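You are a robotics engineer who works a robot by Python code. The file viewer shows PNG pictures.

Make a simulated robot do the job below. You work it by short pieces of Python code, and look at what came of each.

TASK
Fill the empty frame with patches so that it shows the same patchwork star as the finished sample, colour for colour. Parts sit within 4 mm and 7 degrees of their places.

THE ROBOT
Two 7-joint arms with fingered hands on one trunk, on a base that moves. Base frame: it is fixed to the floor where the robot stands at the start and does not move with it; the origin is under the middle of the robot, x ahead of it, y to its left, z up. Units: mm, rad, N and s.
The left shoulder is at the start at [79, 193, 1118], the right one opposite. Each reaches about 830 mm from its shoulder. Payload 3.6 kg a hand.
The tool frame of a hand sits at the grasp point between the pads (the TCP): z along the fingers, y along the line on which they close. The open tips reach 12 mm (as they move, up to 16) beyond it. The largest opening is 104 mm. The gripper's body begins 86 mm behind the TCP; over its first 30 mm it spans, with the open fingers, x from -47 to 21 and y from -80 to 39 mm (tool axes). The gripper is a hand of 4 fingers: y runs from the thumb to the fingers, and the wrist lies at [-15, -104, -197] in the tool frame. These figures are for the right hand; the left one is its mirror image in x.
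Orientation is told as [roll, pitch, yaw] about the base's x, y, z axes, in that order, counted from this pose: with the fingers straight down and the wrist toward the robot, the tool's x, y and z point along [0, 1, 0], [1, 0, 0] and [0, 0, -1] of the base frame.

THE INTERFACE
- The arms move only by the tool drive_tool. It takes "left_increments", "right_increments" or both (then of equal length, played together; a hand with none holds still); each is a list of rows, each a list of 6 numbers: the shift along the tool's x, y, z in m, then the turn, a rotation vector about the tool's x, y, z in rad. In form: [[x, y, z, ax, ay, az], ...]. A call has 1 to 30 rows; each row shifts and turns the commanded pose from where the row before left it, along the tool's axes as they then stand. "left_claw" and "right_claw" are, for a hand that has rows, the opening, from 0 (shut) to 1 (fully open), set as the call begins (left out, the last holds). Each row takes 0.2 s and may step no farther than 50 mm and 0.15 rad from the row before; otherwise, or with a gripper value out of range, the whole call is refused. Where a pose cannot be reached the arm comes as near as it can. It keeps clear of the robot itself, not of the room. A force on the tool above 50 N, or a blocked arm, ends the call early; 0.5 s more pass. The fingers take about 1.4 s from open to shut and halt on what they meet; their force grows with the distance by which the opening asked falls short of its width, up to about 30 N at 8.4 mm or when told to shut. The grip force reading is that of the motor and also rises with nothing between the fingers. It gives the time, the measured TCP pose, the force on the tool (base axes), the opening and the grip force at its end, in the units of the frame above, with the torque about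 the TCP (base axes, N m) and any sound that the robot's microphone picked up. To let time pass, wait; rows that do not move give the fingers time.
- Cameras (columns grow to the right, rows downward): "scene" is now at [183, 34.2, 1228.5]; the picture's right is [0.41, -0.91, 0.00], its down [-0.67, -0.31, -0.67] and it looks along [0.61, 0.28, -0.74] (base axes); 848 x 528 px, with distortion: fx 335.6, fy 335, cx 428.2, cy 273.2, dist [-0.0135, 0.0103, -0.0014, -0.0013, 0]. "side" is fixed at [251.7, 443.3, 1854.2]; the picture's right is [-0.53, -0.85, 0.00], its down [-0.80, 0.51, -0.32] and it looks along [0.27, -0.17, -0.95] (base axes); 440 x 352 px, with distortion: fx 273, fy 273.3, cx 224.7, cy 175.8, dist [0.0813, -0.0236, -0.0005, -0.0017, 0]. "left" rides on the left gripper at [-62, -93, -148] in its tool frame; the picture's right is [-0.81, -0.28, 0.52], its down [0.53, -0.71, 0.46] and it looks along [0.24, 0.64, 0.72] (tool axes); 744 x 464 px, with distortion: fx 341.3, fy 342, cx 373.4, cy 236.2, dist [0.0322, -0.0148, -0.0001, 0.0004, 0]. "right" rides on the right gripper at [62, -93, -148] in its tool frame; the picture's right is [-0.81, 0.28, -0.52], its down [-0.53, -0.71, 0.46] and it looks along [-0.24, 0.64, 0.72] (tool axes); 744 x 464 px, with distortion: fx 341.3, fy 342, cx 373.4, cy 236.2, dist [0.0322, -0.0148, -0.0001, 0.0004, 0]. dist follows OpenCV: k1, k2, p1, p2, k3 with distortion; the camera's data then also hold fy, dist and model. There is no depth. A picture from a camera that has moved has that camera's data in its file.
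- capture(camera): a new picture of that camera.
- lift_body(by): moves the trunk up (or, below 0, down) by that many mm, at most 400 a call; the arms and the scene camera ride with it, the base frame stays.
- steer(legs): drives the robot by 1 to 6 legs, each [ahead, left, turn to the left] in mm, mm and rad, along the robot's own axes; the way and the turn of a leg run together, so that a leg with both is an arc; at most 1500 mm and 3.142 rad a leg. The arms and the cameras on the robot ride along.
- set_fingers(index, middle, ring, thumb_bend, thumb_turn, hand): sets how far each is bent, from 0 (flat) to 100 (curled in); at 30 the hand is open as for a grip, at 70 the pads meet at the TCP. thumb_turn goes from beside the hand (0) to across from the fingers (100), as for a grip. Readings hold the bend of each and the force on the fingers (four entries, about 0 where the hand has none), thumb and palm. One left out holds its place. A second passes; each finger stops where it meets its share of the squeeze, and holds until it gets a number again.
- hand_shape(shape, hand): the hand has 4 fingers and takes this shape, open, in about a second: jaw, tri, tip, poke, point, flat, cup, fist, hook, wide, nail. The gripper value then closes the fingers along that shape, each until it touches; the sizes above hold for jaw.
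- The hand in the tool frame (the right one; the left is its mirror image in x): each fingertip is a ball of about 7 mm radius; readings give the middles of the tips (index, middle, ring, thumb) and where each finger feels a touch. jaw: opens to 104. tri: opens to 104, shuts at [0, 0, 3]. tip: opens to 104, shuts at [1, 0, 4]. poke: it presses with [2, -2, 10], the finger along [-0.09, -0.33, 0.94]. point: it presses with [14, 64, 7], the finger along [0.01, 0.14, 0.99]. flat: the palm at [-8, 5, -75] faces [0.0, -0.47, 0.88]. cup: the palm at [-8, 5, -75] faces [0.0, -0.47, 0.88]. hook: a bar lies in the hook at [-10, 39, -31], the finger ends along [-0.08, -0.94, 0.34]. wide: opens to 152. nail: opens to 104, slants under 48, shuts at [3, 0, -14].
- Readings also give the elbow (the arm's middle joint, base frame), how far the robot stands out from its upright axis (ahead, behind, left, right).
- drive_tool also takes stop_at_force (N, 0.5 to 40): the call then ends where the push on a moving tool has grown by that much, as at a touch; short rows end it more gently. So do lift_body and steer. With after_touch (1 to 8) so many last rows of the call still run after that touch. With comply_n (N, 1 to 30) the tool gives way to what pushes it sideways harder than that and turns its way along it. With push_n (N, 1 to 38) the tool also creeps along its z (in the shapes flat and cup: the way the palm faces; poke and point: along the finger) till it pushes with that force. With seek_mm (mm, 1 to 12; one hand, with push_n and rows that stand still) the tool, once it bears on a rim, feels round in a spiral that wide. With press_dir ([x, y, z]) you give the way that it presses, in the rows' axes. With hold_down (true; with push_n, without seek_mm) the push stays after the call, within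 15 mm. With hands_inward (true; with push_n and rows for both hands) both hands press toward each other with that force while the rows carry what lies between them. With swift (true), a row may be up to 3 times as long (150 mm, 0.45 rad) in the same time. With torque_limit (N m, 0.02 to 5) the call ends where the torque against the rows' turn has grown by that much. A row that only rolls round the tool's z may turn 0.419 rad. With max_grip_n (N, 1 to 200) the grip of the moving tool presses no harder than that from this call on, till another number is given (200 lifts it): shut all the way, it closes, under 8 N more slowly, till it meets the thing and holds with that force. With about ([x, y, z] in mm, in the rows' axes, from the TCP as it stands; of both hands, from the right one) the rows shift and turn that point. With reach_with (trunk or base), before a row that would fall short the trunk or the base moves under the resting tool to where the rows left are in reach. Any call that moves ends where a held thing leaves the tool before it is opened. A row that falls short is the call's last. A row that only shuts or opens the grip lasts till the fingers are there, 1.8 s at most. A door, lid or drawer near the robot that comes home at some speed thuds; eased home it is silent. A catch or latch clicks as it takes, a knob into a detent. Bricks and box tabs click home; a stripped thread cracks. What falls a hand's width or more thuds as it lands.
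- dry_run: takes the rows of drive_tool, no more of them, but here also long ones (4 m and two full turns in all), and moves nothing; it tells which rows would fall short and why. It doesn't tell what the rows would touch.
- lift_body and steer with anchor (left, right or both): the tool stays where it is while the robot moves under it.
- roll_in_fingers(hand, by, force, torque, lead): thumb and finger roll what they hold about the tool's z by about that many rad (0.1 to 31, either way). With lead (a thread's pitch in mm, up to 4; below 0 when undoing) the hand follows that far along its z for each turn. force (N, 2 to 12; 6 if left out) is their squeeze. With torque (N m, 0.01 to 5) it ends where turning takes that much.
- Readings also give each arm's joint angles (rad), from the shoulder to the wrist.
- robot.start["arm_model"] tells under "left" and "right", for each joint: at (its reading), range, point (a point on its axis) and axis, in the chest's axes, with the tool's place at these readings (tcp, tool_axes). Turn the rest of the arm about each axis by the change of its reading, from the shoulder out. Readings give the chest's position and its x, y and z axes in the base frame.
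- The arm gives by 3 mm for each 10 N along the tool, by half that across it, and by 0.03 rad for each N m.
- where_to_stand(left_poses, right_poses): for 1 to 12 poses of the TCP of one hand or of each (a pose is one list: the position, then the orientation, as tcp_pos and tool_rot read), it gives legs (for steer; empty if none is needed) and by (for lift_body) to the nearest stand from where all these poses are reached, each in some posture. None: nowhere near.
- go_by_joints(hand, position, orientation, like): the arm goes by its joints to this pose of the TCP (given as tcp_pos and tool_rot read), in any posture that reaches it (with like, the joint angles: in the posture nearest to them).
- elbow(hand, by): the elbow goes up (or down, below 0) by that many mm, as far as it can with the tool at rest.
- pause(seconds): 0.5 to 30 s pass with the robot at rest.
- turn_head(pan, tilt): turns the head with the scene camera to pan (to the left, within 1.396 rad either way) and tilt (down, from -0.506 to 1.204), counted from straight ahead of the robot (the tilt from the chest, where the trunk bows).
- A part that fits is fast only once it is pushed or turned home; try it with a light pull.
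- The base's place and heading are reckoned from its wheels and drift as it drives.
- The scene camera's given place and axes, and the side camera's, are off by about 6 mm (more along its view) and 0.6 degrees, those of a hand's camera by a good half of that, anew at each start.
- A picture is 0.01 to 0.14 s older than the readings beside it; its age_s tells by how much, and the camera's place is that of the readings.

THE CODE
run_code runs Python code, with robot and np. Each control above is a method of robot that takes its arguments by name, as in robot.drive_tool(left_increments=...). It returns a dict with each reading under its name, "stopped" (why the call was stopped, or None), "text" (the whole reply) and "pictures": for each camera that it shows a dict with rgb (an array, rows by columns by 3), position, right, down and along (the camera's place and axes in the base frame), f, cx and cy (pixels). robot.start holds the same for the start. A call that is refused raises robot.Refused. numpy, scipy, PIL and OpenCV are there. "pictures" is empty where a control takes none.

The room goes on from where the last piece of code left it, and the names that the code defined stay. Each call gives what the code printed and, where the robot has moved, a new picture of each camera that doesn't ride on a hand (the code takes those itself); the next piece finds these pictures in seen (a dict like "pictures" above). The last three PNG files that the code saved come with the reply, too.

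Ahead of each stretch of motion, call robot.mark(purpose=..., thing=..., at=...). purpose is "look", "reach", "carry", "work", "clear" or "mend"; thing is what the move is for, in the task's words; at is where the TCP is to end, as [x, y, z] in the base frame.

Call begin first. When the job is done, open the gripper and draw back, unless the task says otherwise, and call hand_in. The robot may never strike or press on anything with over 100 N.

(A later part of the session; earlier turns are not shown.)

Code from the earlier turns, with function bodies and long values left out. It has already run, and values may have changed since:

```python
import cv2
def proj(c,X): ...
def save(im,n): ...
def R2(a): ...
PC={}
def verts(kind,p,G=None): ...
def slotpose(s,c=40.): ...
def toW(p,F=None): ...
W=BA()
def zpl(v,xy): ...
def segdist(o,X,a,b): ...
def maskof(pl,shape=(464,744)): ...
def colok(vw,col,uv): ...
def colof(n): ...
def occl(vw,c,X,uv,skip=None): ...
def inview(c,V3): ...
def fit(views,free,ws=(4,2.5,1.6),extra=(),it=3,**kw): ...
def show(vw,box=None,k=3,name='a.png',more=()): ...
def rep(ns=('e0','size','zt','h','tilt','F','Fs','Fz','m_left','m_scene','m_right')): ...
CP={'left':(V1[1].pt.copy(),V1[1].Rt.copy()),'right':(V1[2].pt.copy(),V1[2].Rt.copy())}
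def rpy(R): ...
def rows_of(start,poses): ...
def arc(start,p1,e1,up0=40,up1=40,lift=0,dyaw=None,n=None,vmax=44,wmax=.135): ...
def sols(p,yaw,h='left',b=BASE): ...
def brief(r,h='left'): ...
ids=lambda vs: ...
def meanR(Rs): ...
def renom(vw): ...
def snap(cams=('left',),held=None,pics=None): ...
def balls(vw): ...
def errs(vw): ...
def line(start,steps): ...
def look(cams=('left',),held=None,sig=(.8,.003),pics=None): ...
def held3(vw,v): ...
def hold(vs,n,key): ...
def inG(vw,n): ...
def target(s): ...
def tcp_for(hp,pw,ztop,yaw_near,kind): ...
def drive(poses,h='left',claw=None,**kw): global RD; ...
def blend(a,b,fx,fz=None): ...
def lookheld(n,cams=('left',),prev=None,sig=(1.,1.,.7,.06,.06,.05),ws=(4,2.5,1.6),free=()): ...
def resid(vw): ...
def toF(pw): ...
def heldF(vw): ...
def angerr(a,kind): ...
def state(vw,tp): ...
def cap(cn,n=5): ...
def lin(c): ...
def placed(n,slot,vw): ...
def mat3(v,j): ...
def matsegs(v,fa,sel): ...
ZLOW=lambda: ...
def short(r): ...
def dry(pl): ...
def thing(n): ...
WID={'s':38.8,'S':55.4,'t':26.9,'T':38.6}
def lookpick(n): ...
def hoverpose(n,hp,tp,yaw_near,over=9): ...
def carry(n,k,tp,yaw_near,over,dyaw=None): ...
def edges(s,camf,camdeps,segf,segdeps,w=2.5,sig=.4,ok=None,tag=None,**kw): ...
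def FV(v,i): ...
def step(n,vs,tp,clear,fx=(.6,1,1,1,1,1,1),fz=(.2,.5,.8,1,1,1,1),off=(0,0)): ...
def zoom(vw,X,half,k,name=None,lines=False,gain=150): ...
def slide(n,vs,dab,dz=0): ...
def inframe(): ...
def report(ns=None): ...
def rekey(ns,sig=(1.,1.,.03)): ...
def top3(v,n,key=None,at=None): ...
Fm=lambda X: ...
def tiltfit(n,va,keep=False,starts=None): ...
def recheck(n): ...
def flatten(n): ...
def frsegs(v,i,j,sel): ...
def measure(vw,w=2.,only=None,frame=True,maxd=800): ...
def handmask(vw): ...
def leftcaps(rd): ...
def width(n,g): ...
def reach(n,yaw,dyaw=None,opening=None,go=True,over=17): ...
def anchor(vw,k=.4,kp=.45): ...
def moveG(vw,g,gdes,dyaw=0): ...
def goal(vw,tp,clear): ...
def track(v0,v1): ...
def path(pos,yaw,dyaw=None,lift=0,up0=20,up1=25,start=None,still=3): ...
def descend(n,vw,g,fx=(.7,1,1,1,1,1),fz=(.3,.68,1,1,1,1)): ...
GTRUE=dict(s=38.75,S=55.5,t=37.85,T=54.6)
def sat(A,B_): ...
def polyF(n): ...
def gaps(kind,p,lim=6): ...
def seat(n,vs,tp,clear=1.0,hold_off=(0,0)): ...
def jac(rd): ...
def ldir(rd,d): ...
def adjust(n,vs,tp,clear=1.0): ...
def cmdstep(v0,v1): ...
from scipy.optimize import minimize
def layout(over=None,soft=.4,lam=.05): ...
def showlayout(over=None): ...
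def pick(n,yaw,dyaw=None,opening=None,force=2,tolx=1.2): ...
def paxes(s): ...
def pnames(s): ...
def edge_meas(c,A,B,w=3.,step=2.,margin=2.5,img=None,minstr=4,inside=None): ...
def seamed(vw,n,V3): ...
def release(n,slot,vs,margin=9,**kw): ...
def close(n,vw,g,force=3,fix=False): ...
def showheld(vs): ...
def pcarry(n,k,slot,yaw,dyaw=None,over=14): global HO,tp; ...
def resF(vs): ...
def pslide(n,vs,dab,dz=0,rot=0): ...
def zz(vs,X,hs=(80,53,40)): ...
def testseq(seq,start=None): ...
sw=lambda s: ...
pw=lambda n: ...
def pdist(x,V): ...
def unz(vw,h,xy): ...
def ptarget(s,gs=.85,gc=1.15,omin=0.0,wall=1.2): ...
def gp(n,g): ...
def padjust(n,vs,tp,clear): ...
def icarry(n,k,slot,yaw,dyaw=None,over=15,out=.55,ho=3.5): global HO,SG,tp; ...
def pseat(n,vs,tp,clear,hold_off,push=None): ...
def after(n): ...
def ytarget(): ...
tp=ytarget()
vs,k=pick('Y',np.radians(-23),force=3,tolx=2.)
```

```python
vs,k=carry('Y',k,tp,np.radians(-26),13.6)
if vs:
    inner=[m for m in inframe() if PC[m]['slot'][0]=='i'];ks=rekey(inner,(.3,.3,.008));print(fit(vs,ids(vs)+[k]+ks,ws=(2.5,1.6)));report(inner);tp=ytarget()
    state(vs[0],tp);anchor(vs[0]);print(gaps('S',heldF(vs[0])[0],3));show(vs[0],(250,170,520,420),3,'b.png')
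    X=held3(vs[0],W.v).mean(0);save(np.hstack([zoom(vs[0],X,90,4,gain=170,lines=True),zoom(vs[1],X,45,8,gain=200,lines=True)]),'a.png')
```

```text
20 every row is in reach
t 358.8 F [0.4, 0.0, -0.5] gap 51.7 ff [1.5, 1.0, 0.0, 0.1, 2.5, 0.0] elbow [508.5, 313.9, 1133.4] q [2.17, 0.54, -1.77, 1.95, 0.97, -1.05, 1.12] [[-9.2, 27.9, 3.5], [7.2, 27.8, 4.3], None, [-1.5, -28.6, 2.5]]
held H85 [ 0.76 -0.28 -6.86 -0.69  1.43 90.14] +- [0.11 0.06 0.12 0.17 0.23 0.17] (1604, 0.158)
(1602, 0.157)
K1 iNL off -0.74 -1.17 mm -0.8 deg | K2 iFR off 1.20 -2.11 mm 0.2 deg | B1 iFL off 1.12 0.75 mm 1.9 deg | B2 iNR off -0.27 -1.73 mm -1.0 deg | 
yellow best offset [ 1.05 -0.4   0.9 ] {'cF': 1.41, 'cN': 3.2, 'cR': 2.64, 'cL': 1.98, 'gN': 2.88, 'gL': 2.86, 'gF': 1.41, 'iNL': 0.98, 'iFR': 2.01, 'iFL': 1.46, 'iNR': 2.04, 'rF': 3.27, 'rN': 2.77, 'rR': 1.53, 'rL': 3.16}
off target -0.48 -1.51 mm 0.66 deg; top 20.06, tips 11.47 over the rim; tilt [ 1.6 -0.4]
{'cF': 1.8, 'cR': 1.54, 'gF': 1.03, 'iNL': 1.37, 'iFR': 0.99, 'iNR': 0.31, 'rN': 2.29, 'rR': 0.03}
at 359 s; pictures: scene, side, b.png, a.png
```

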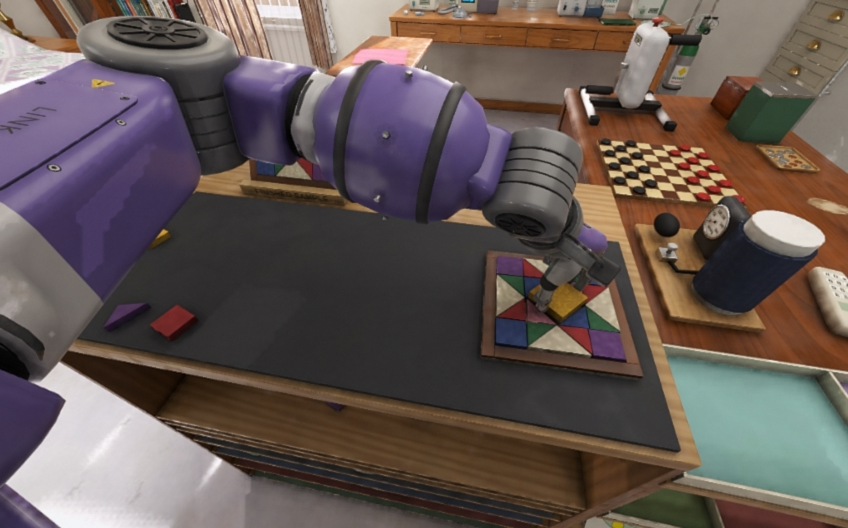

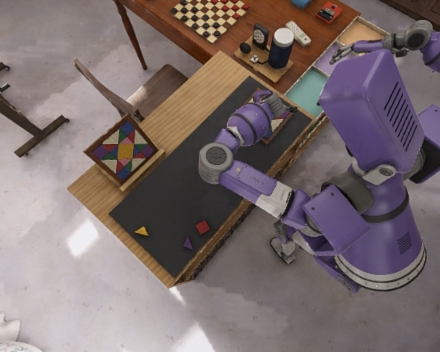

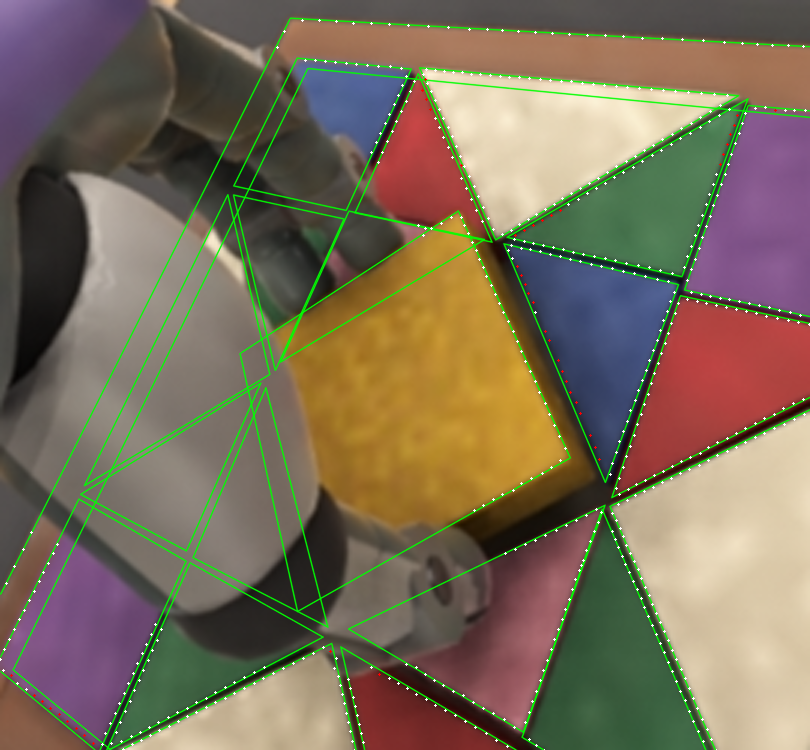

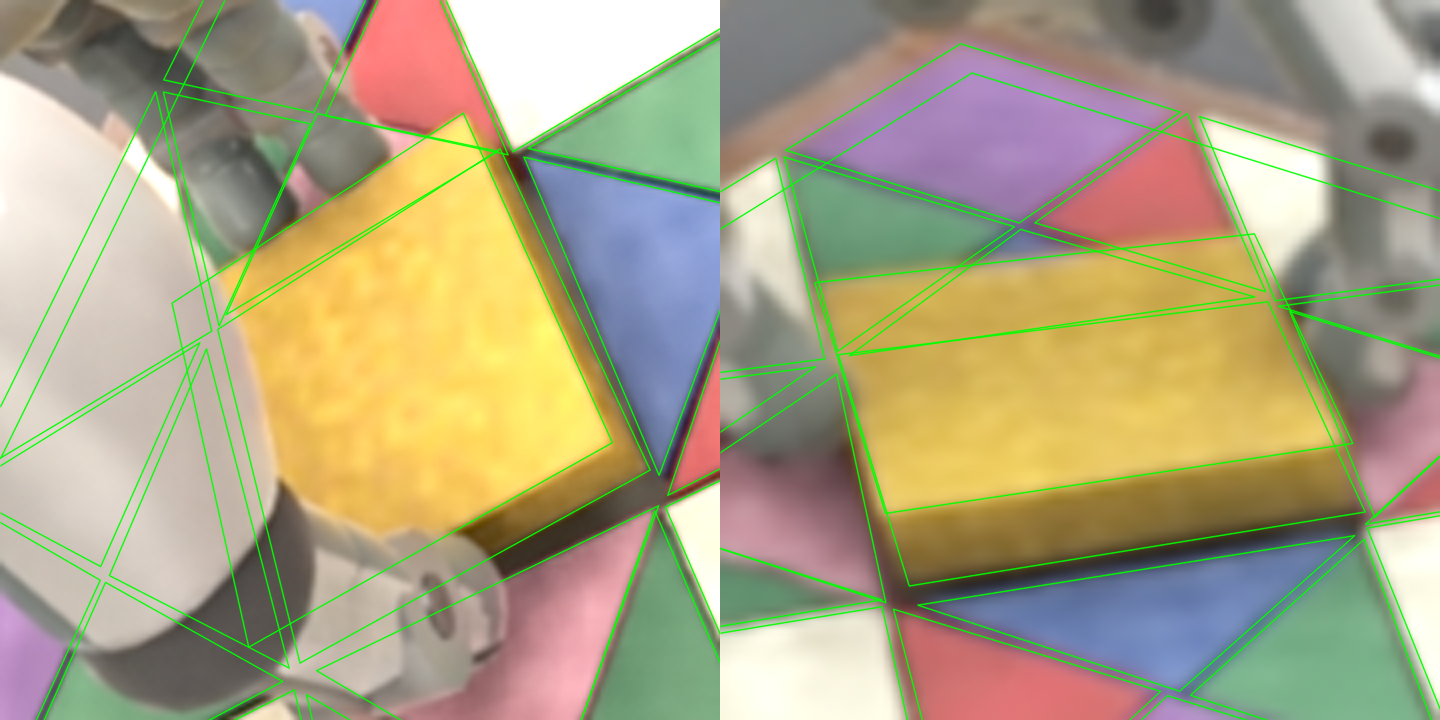

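```python
n='Y';tpy=tp+[.25,0,0];tg=goal(vs[0],tpy,6.4);a=CP['left']
pl=blend(a,tg,[1,1,1,1],[0,.2,.65,1])
r=drive(pl+[pl[-1]]*3);print(short(r),r.get('left_touch'))
ks=rekey(inner,(.3,.3,.008))
v2,k=lookheld(n,('left','right','scene'),free=ks);track(vs[0],v2[0]);vs=v2;e,zl=state(vs[0],tpy);anchor(vs[0]);report(inner)
print(gaps('S',heldF(vs[0])[0],3));print(Fm(held3(vs[0],W.v)));show(vs[0],(250,170,520,420),3,'b.png')
X=held3(vs[0],W.v).mean(0);save(np.hstack([zoom(vs[0],X,90,4,gain=170),zoom(vs[1],X,45,8,gain=200),zoom(vs[2],X,45,8,gain=170)]),'a.png')
```

```text
off target -0.73 -1.51 mm 0.66 deg; top 20.06, tips 11.47 over the rim; tilt [ 1.6 -0.4]
t 360.2 F [0.2, -0.1, -0.2] gap 51.7 ff [1.5, 1.0, 0.0, 0.0, 2.4, 0.0] elbow [509.9, 316.3, 1128.2] q [2.16, 0.55, -1.77, 1.95, 0.96, -1.04, 1.11] [[-9.2, 28.8, 3.6], [8.0, 27.9, 3.4], None, [-1.6, -27.7, 2.7]]
held H86 [ 0.66 -0.27 -6.89 -0.8   1.59 90.16] +- [0.12 0.06 0.12 0.17 0.24 0.17] (1618, 0.161)
  asked [ 0.06  1.02 -6.24] off command [-0.68 -0.71  0.25] [2.76 5.68 4.09]
off target -0.91 -0.36 mm 0.14 deg; top 15.20, tips 6.65 over the rim; tilt [ 1.83 -0.82]
K1 iNL off -0.67 -1.01 mm -0.7 deg | K2 iFR off 1.20 -2.15 mm 0.2 deg | B1 iFL off 1.12 0.75 mm 1.9 deg | B2 iNR off -0.42 -2.19 mm -0.8 deg | 
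{'cF': 1.7, 'cR': 1.99, 'cL': 2.32, 'gN': 2.72, 'gF': 1.69, 'iNL': 0.83, 'iFR': 2.2, 'iFL': 2.24, 'iNR': 1.79, 'rN': 2.12, 'rR': 1.17, 'rL': 2.88}
[[ -0.3   38.66  15.81]
 [-39.01  -1.47  16.43]
 [  1.09 -40.18  14.58]
 [ 39.79  -0.05  13.97]]
at 360 s; pictures: scene, side, b.png
```

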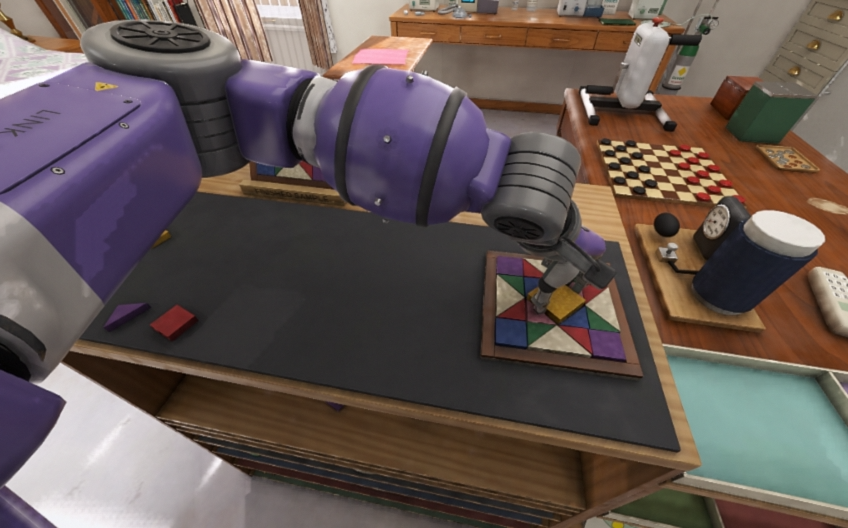

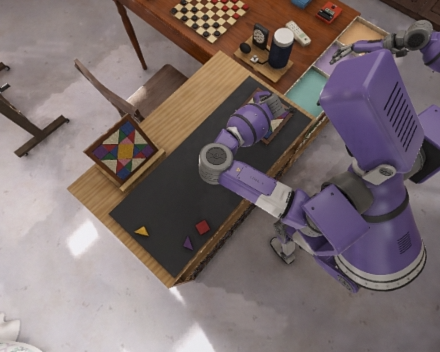

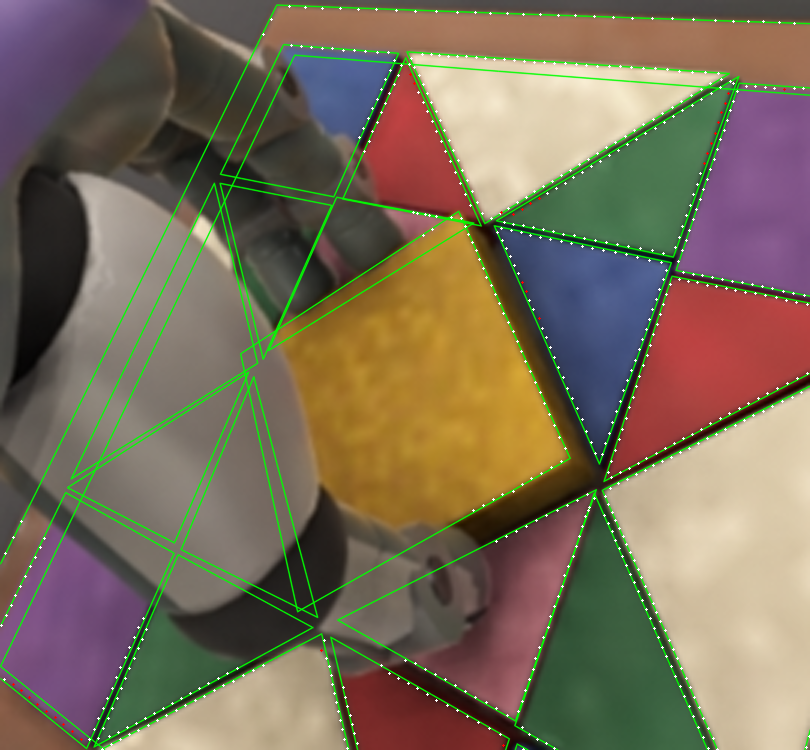

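```python
va=release('Y','mid',vs)
X=top3(W.v,'Y').mean(0)
save(np.hstack([zoom(va[0],X,90,4,gain=190),zoom(va[1],X,60,6,gain=210),zoom(va[2],X,60,6,gain=170)]),'b.png')
```

```text
t 362.5 F [-0.4, 0.5, 0.3] gap 63.0 ff [0.1, 0.1, 0.0, 0.0, 0.0, 0.0] elbow [506.0, 317.2, 1137.7] q [2.2, 0.55, -1.74, 1.96, 1.02, -1.07, 1.09]
(1611, 0.138)
drop moved it [ 0.22 -0.23] hand axes [ 0.32 -0.01] -0.9 deg sd [0.06 0.06 0.14]
C1 cF off 0.87 -0.19 mm 0.3 deg | C2 cN off -0.47 0.86 mm -0.4 deg | C3 cR off 0.05 -0.92 mm 0.2 deg | C4 cL off -0.05 0.43 mm -0.4 deg | G1 gN off 0.68 -0.10 mm -0.1 deg | G2 gR off -0.66 -1.49 mm -0.2 deg | G3 gL off 0.41 0.35 mm 0.5 deg | G4 gF off -0.33 0.34 mm -0.2 deg | K1 iNL off -0.76 -0.93 mm -0.4 deg | K2 iFR off 1.44 -2.06 mm 0.2 deg | B1 iFL off 1.12 0.75 mm 1.9 deg | B2 iNR off -0.40 -1.97 mm -0.8 deg | R1 rF off 1.87 0.88 mm 1.0 deg | R2 rN off -0.07 0.59 mm 0.6 deg | R3 rR off -0.29 -0.27 mm -0.1 deg | R4 rL off -0.40 0.35 mm 0.0 deg | Y mid off 0.61 -0.99 mm 0.1 deg |
at 363 s; pictures: scene, side, a.png
```

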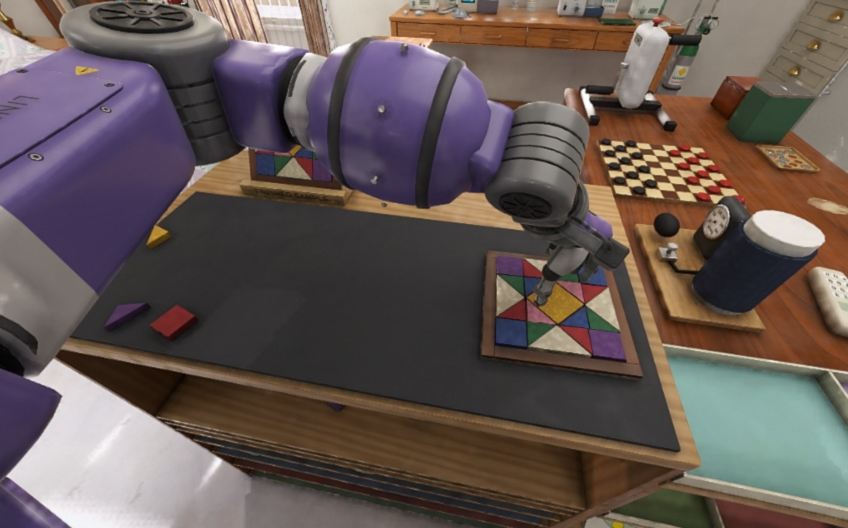

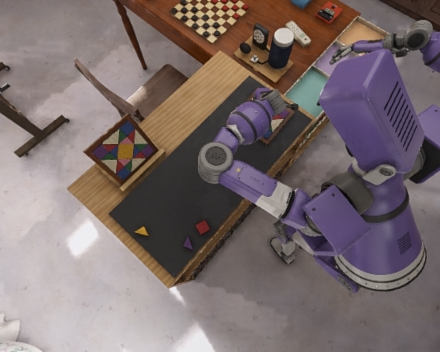

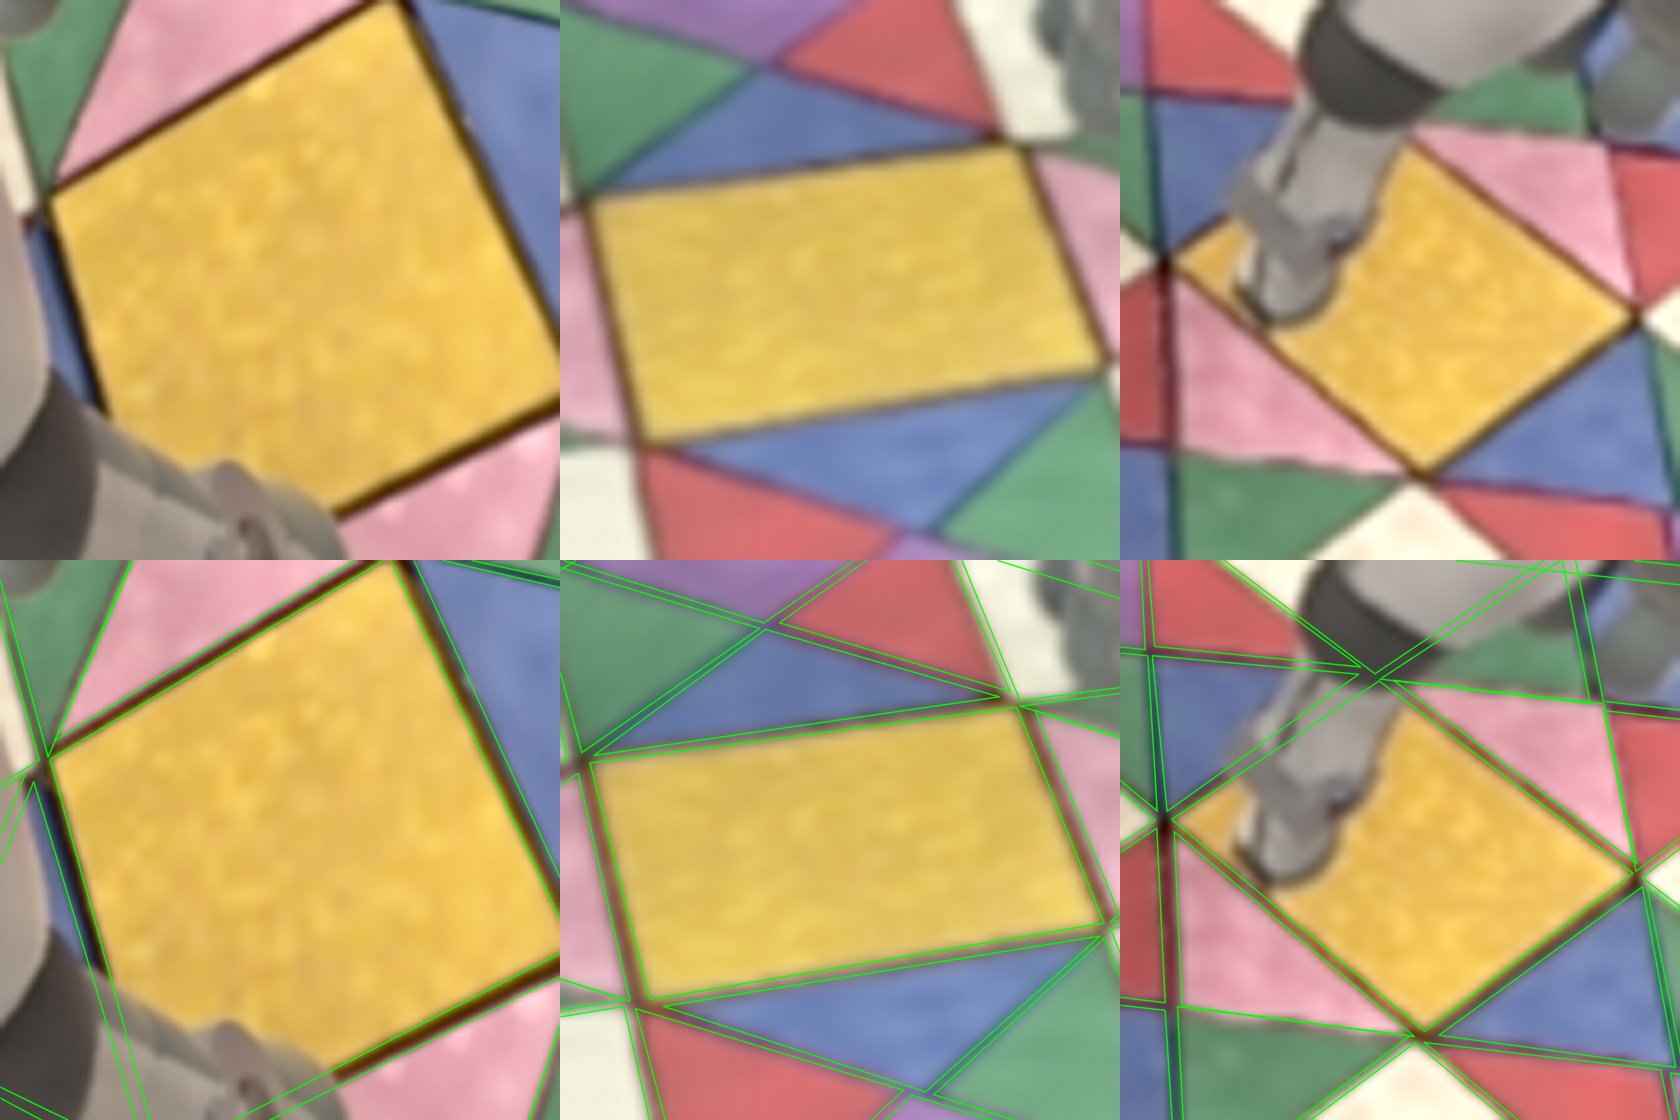

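```python
pos=np.array([606.,150.,990.]);pl=arc(CP['left'],pos,[0,0,np.radians(-26)],up0=60,up1=0);print(len(pl),dry(pl))
robot.mark(purpose='clear',thing='the finished patchwork star',at=[float(x) for x in pos])
r=drive(pl,claw=1.0);print(short(r))
ks=rekey(inframe(),(1.,1.,.03))
vf=look(('left','right','scene'));SEAMD=400
fit(vf,ids(vf),ws=(7,4),it=2);print(fit(vf,ids(vf)+ks,ws=(2.5,2,1.6)))
for n in inframe():
    q=toF(W.v[PC[n]['key']]);s=slotpose(PC[n]['slot']);d=q[:2]-s[:2]
    print('%-4s %-4s %.1f mm (%.1f %.1f) %.1f deg'%(n,PC[n]['slot'],np.hypot(*d),*d,np.degrees(angerr(q[2]-s[2],PC[n]['kind']))))
print(len(inframe()))
def rect(vw,z,R=105,s=3.6):
    c=vw.cam(W.v);g=np.arange(-R,R,1/s);A,B_=np.meshgrid(-g,-g,indexing='ij');P=np.c_[A.ravel(),B_.ravel()]@R2(W.v['F'][2]).T+W.v['F'][:2]
    uv=proj(c,np.c_[P,zpl(W.v,P)+z]).astype(np.float32).reshape(len(g),len(g),2)
    return (np.clip(cv2.remap(c['avg'].astype(np.float32),uv[...,0],uv[...,1],cv2.INTER_CUBIC)/220,0,1)**.8*255).astype(np.uint8)
save(np.hstack([rect(v,W.v['zp'][0],s=3) for v in vf]),'a.png')
save(cv2.resize(vf[0].c['rgb'],None,fx=2,fy=2,interpolation=cv2.INTER_CUBIC),'b.png')
X=top3(W.v,'Y').mean(0);save(zoom(vf[1],X,130,5,gain=230),'c.png')
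```

```text
7 every row is in reach
t 364.4 F [-0.2, -0.2, 0.0] gap 97.0 ff [0.0, 0.0, 0.1, 0.0, 0.0, 0.0] elbow [357.7, 448.9, 1159.1] q [2.45, 1.19, -1.66, 2.31, 1.41, -1.13, 0.69]
(1727, 0.095)
C1   cF   1.2 mm (1.2 0.3) 0.1 deg
C2   cN   1.2 mm (-0.2 1.2) -0.5 deg
C3   cR   0.8 mm (0.0 -0.7) 0.1 deg
C4   cL   0.6 mm (0.2 0.5) -0.0 deg
Y    mid  1.3 mm (0.8 -1.0) -0.0 deg
G1   gN   0.9 mm (-0.9 0.1) -0.4 deg
G2   gR   2.3 mm (0.2 -2.3) -0.4 deg
G3   gL   1.4 mm (0.4 1.4) 1.6 deg
G4   gF   0.5 mm (-0.3 0.3) -0.2 deg
K1   iNL  0.9 mm (-0.6 -0.7) -0.5 deg
K2   iFR  2.6 mm (1.6 -2.1) 0.1 deg
B1   iFL  1.3 mm (1.2 0.7) 1.5 deg
B2   iNR  1.6 mm (-0.0 -1.6) -0.7 deg
R1   rF   2.4 mm (2.4 0.2) 0.6 deg
R2   rN   1.1 mm (0.3 1.1) 1.5 deg
R3   rR   0.4 mm (-0.3 -0.3) -0.1 deg
R4   rL   0.4 mm (-0.3 0.3) -0.1 deg
Ps1  sFL  1.4 mm (0.8 1.2) 0.6 deg
Ps2  sNR  1.1 mm (-0.3 1.0) -0.0 deg
Bs1  sNL  0.9 mm (-0.6 0.6) 0.4 deg
Bs2  sFR  0.7 mm (0.5 -0.5) -0.2 deg
21
at 366 s; pictures: scene, side, a.png, b.png, c.png
```

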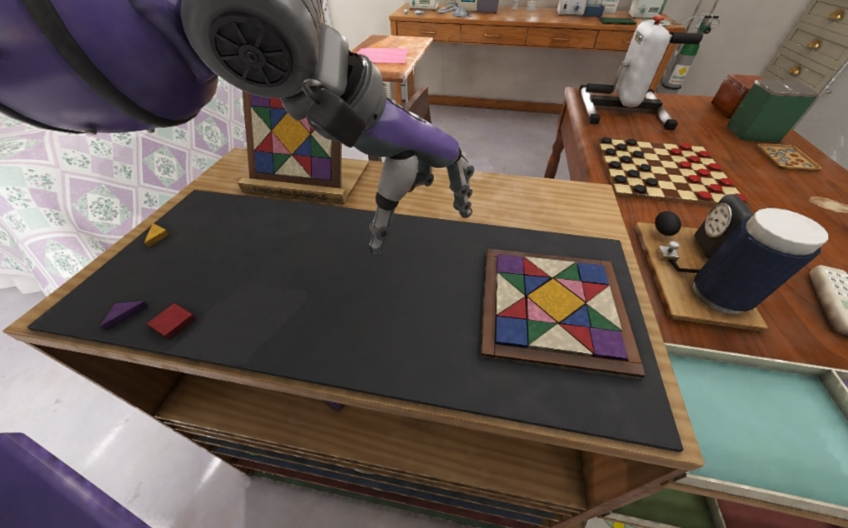

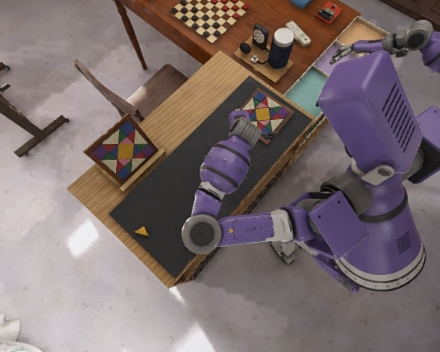

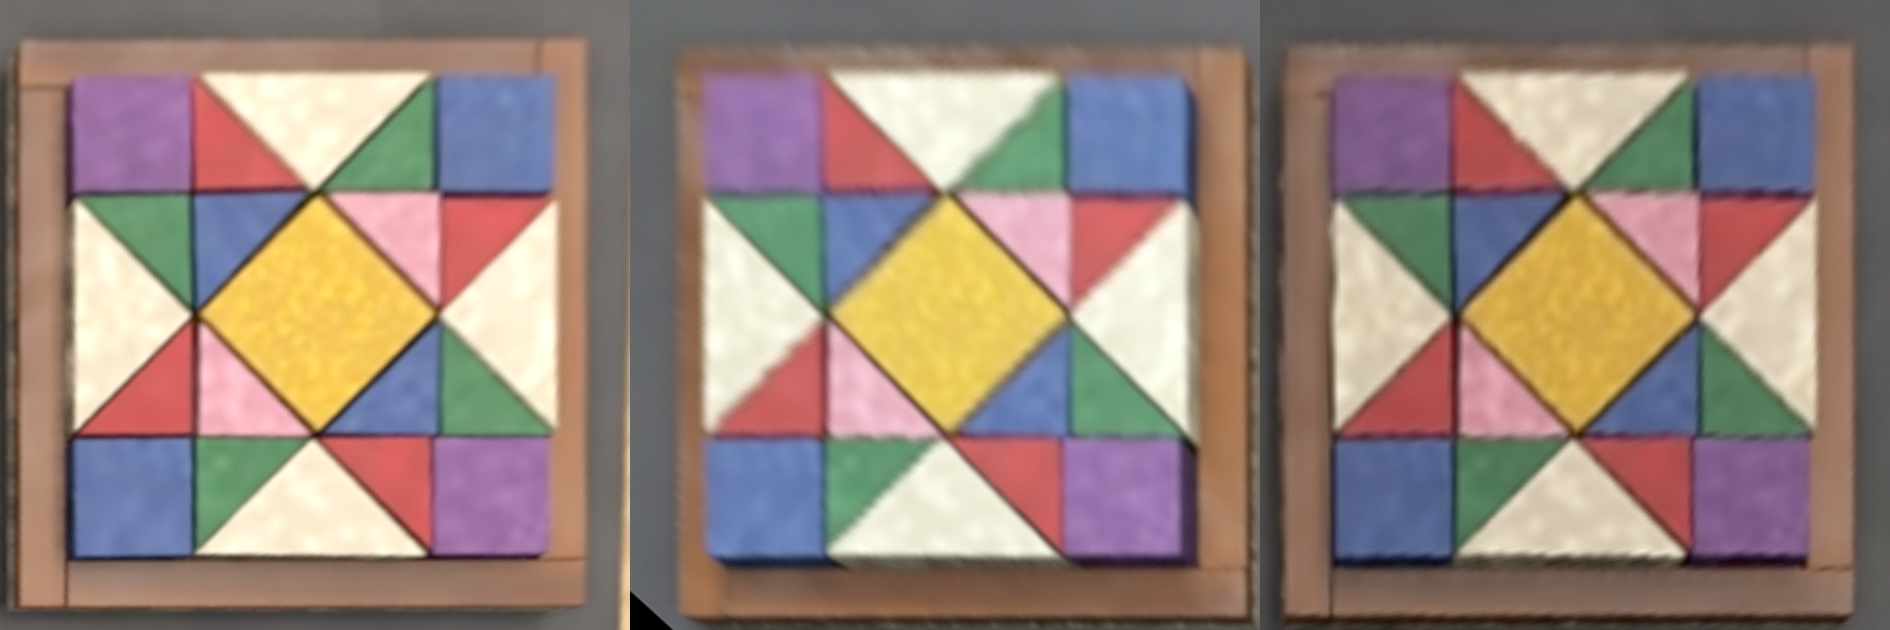

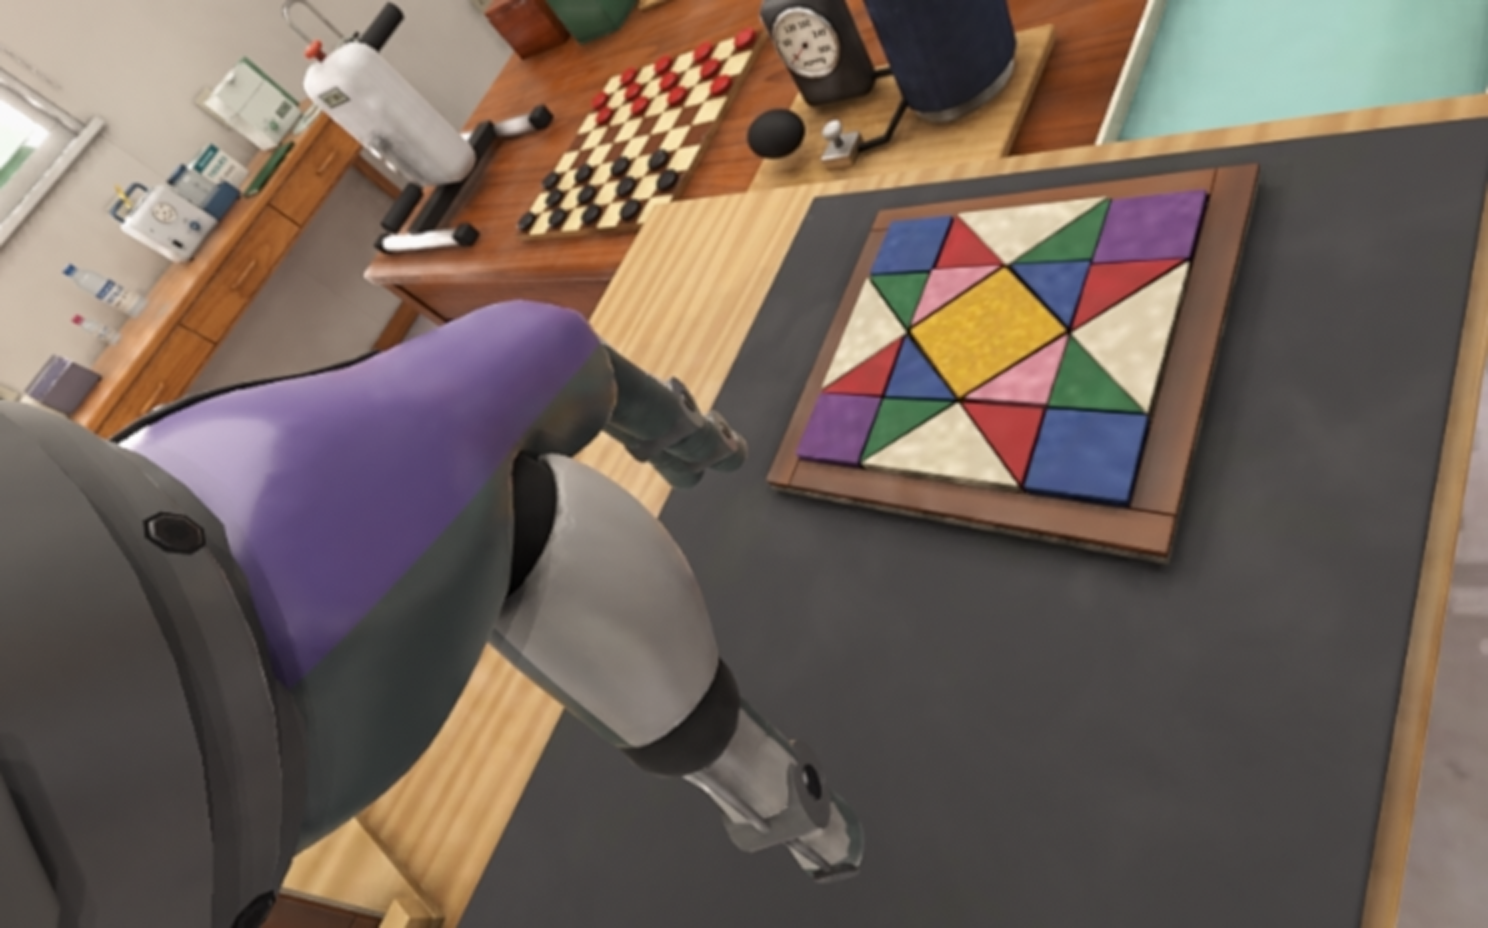

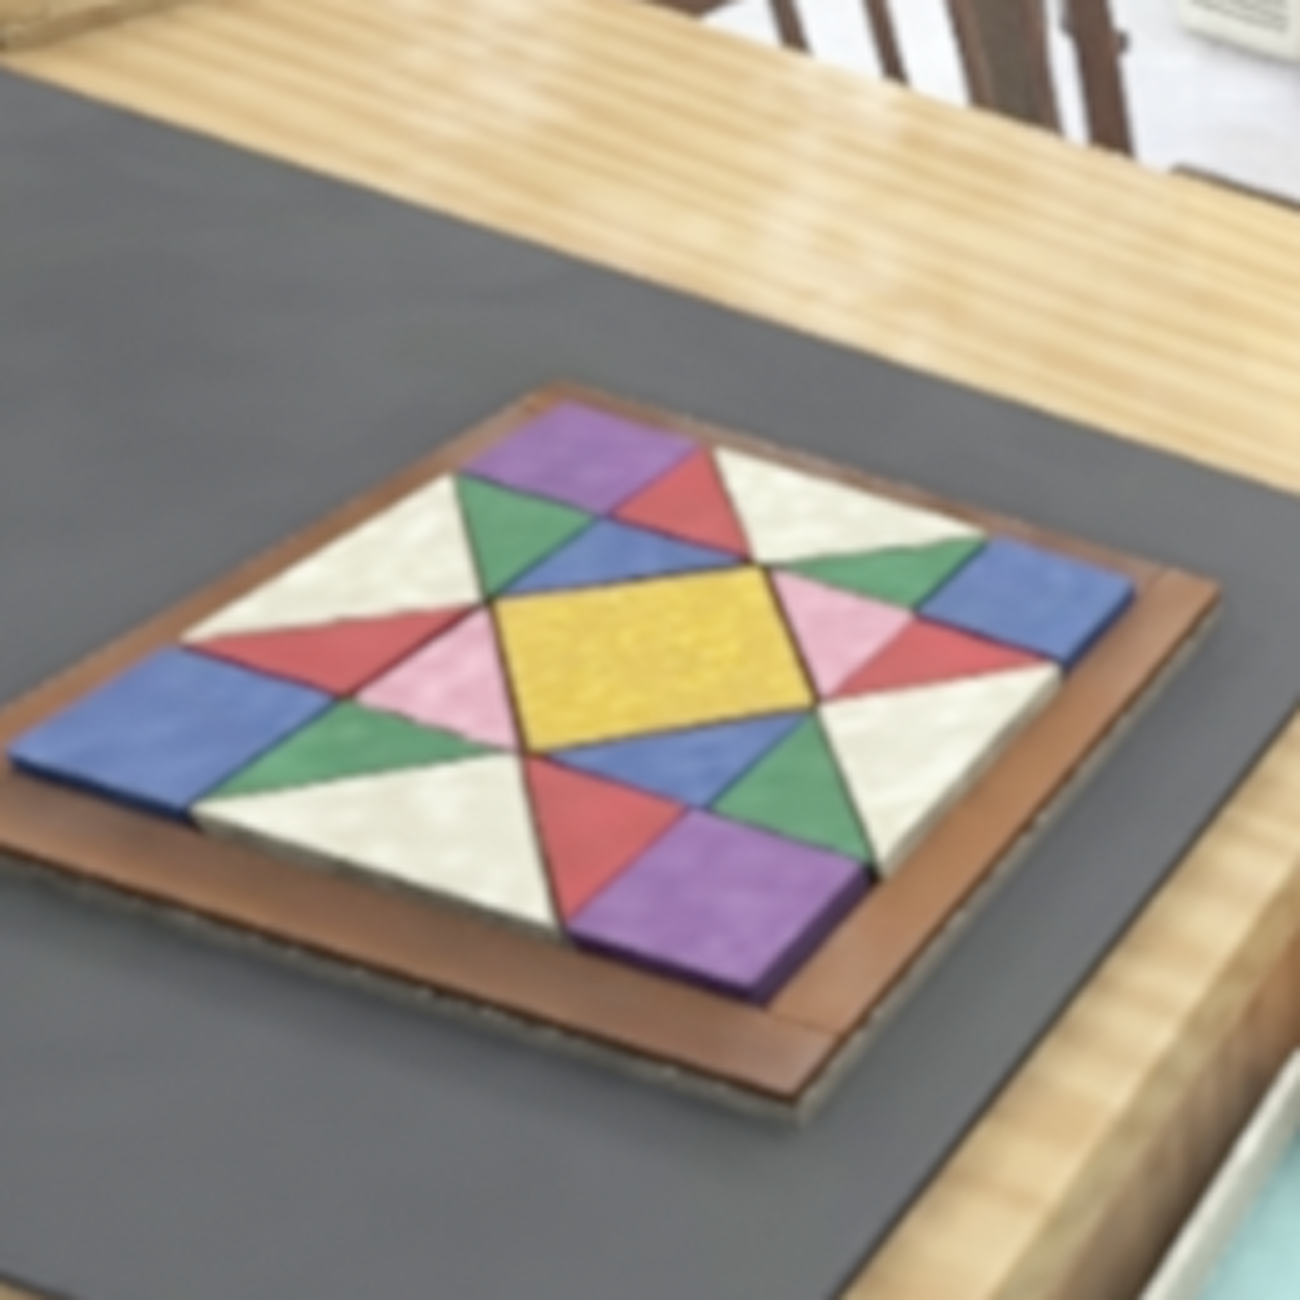

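```python
c=cap('scene');s0=robot.start['pictures']['scene']['rgb']
A=cv2.resize(c['rgb'][65:205,225:365],None,fx=5,fy=5,interpolation=cv2.INTER_CUBIC)
B_=cv2.resize(rect(vf[2],W.v['zp'][0],s=3),(700,700))
save(np.hstack([A,B_]),'a.png');save(cv2.resize(s0,None,fx=2,fy=2,interpolation=cv2.INTER_CUBIC),'b.png')
sd=cap('side');save(cv2.resize(sd['rgb'][70:230,70:310],None,fx=6,fy=6,interpolation=cv2.INTER_CUBIC),'c.png')
```

```text
at 371 s; pictures: a.png, b.png, c.png
```

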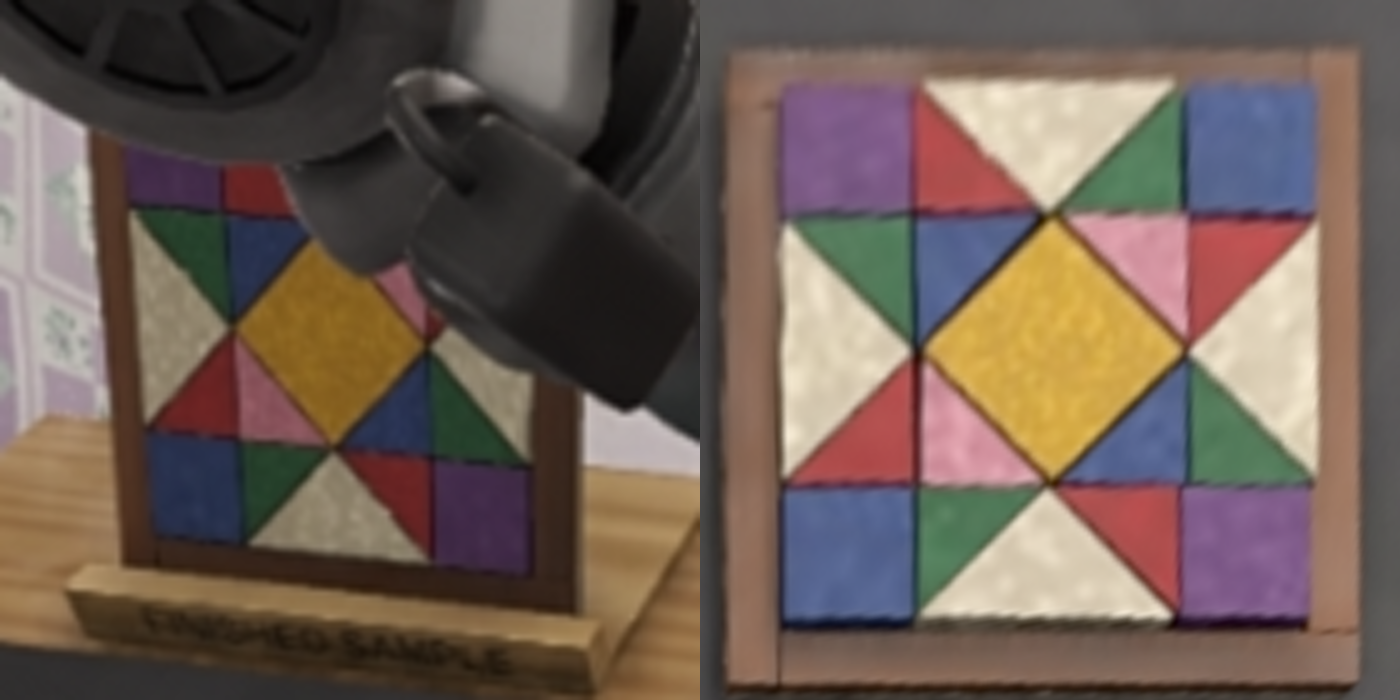

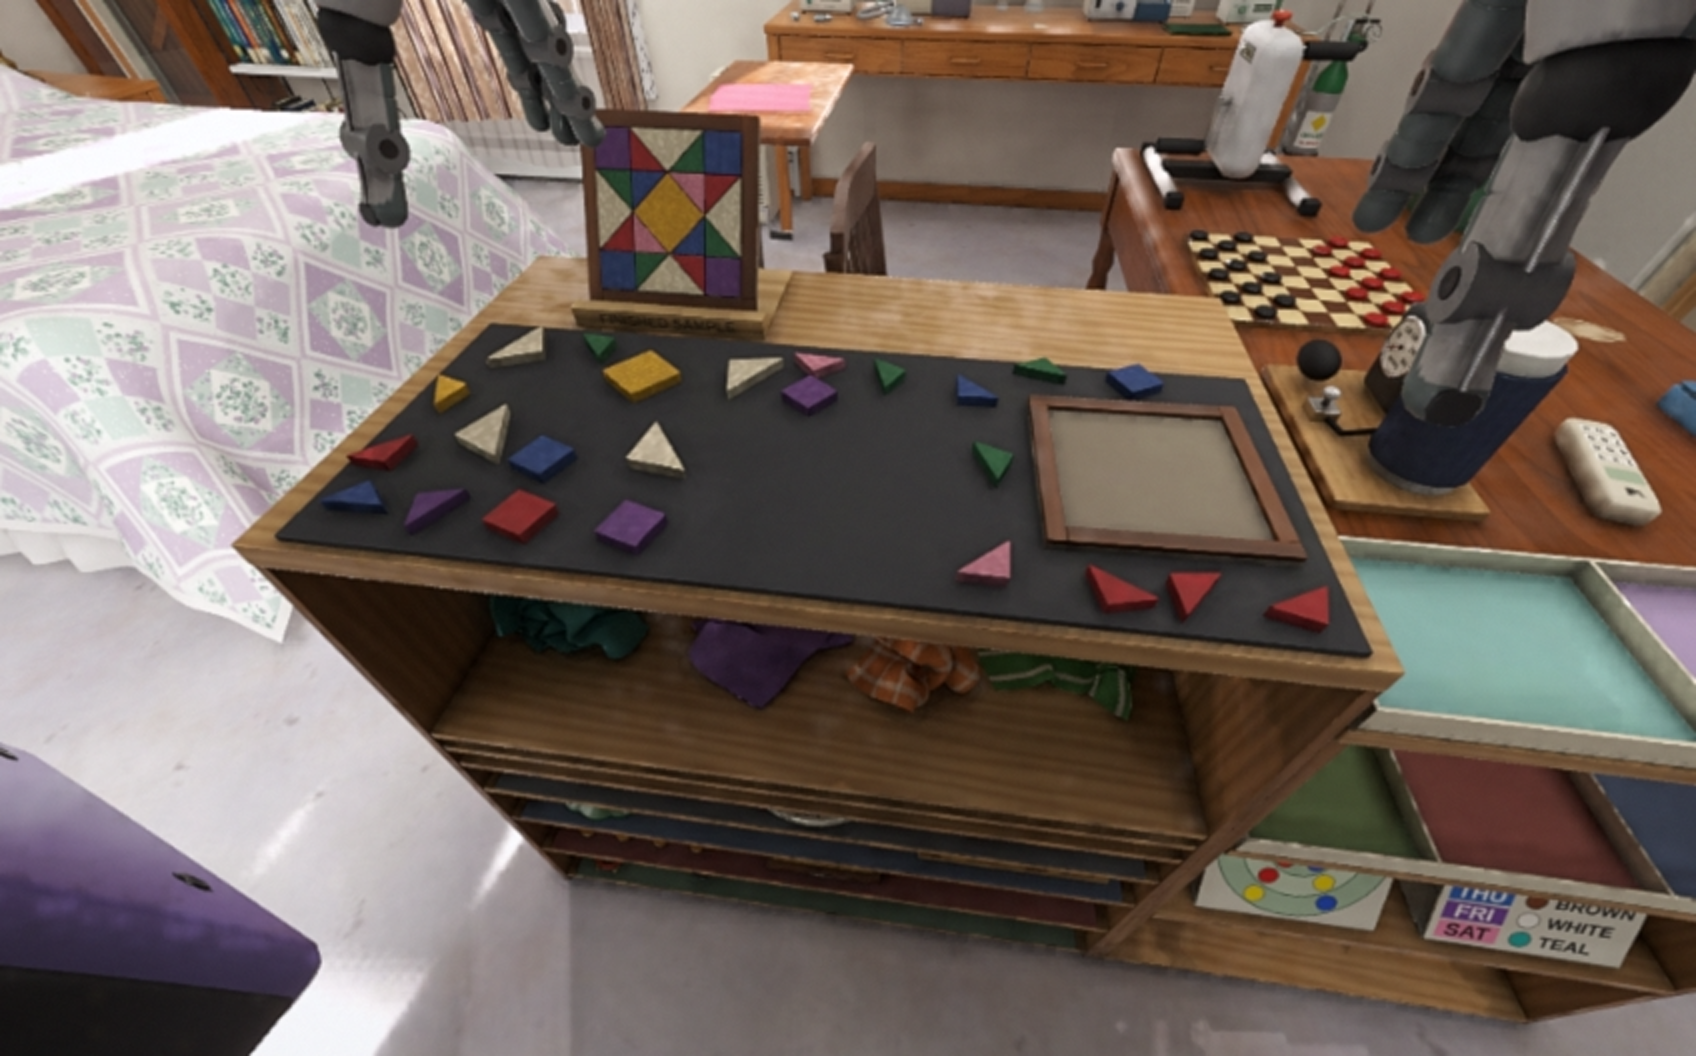

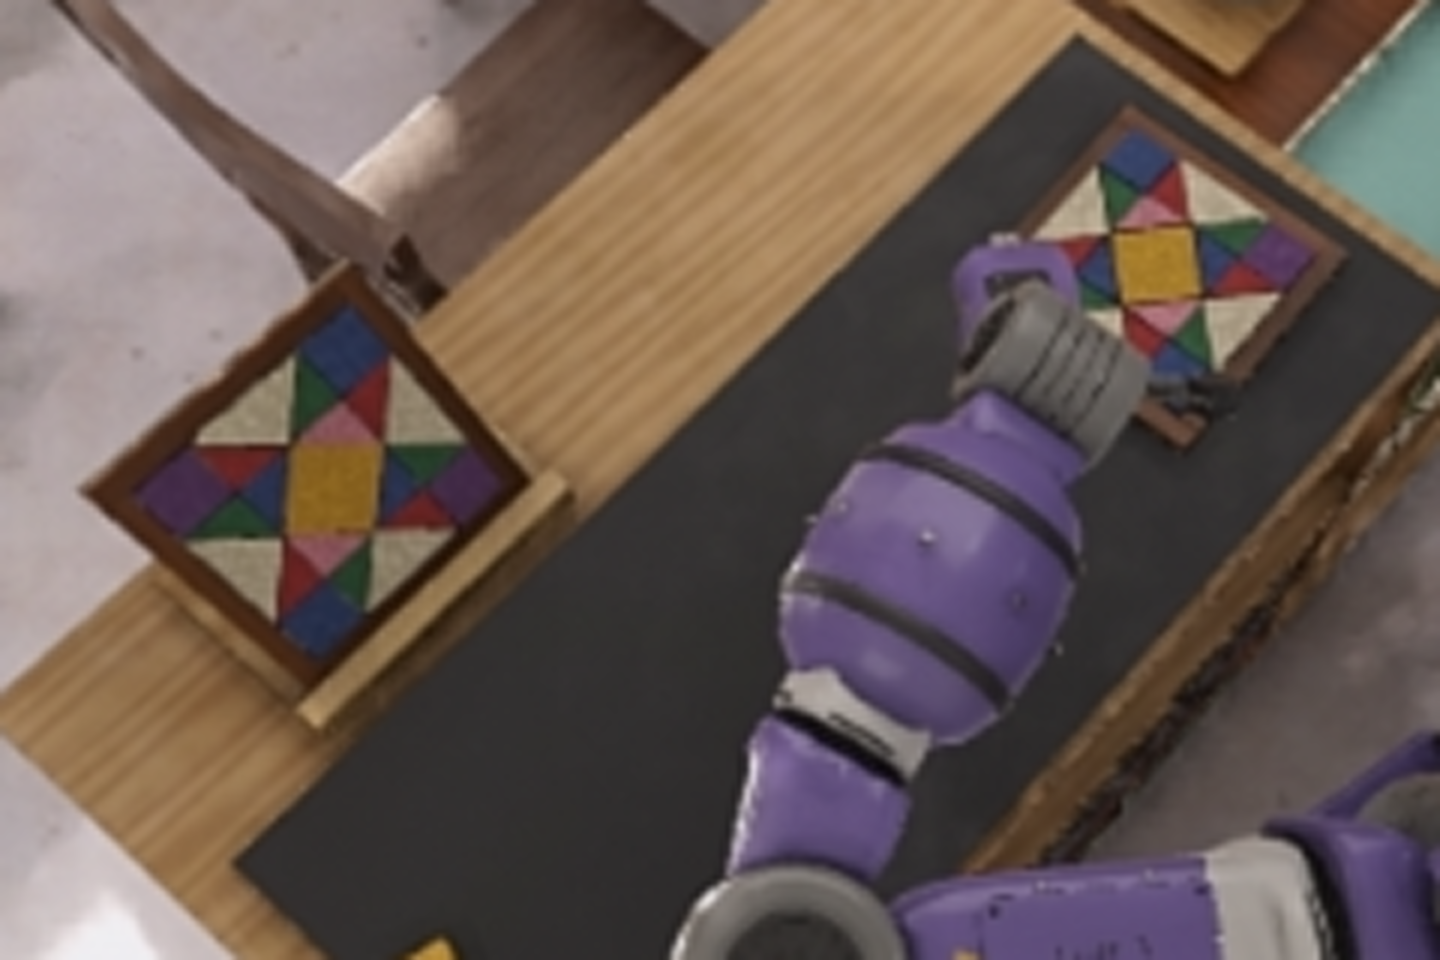

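Request:
hand_in()

```text
Handed in.
```

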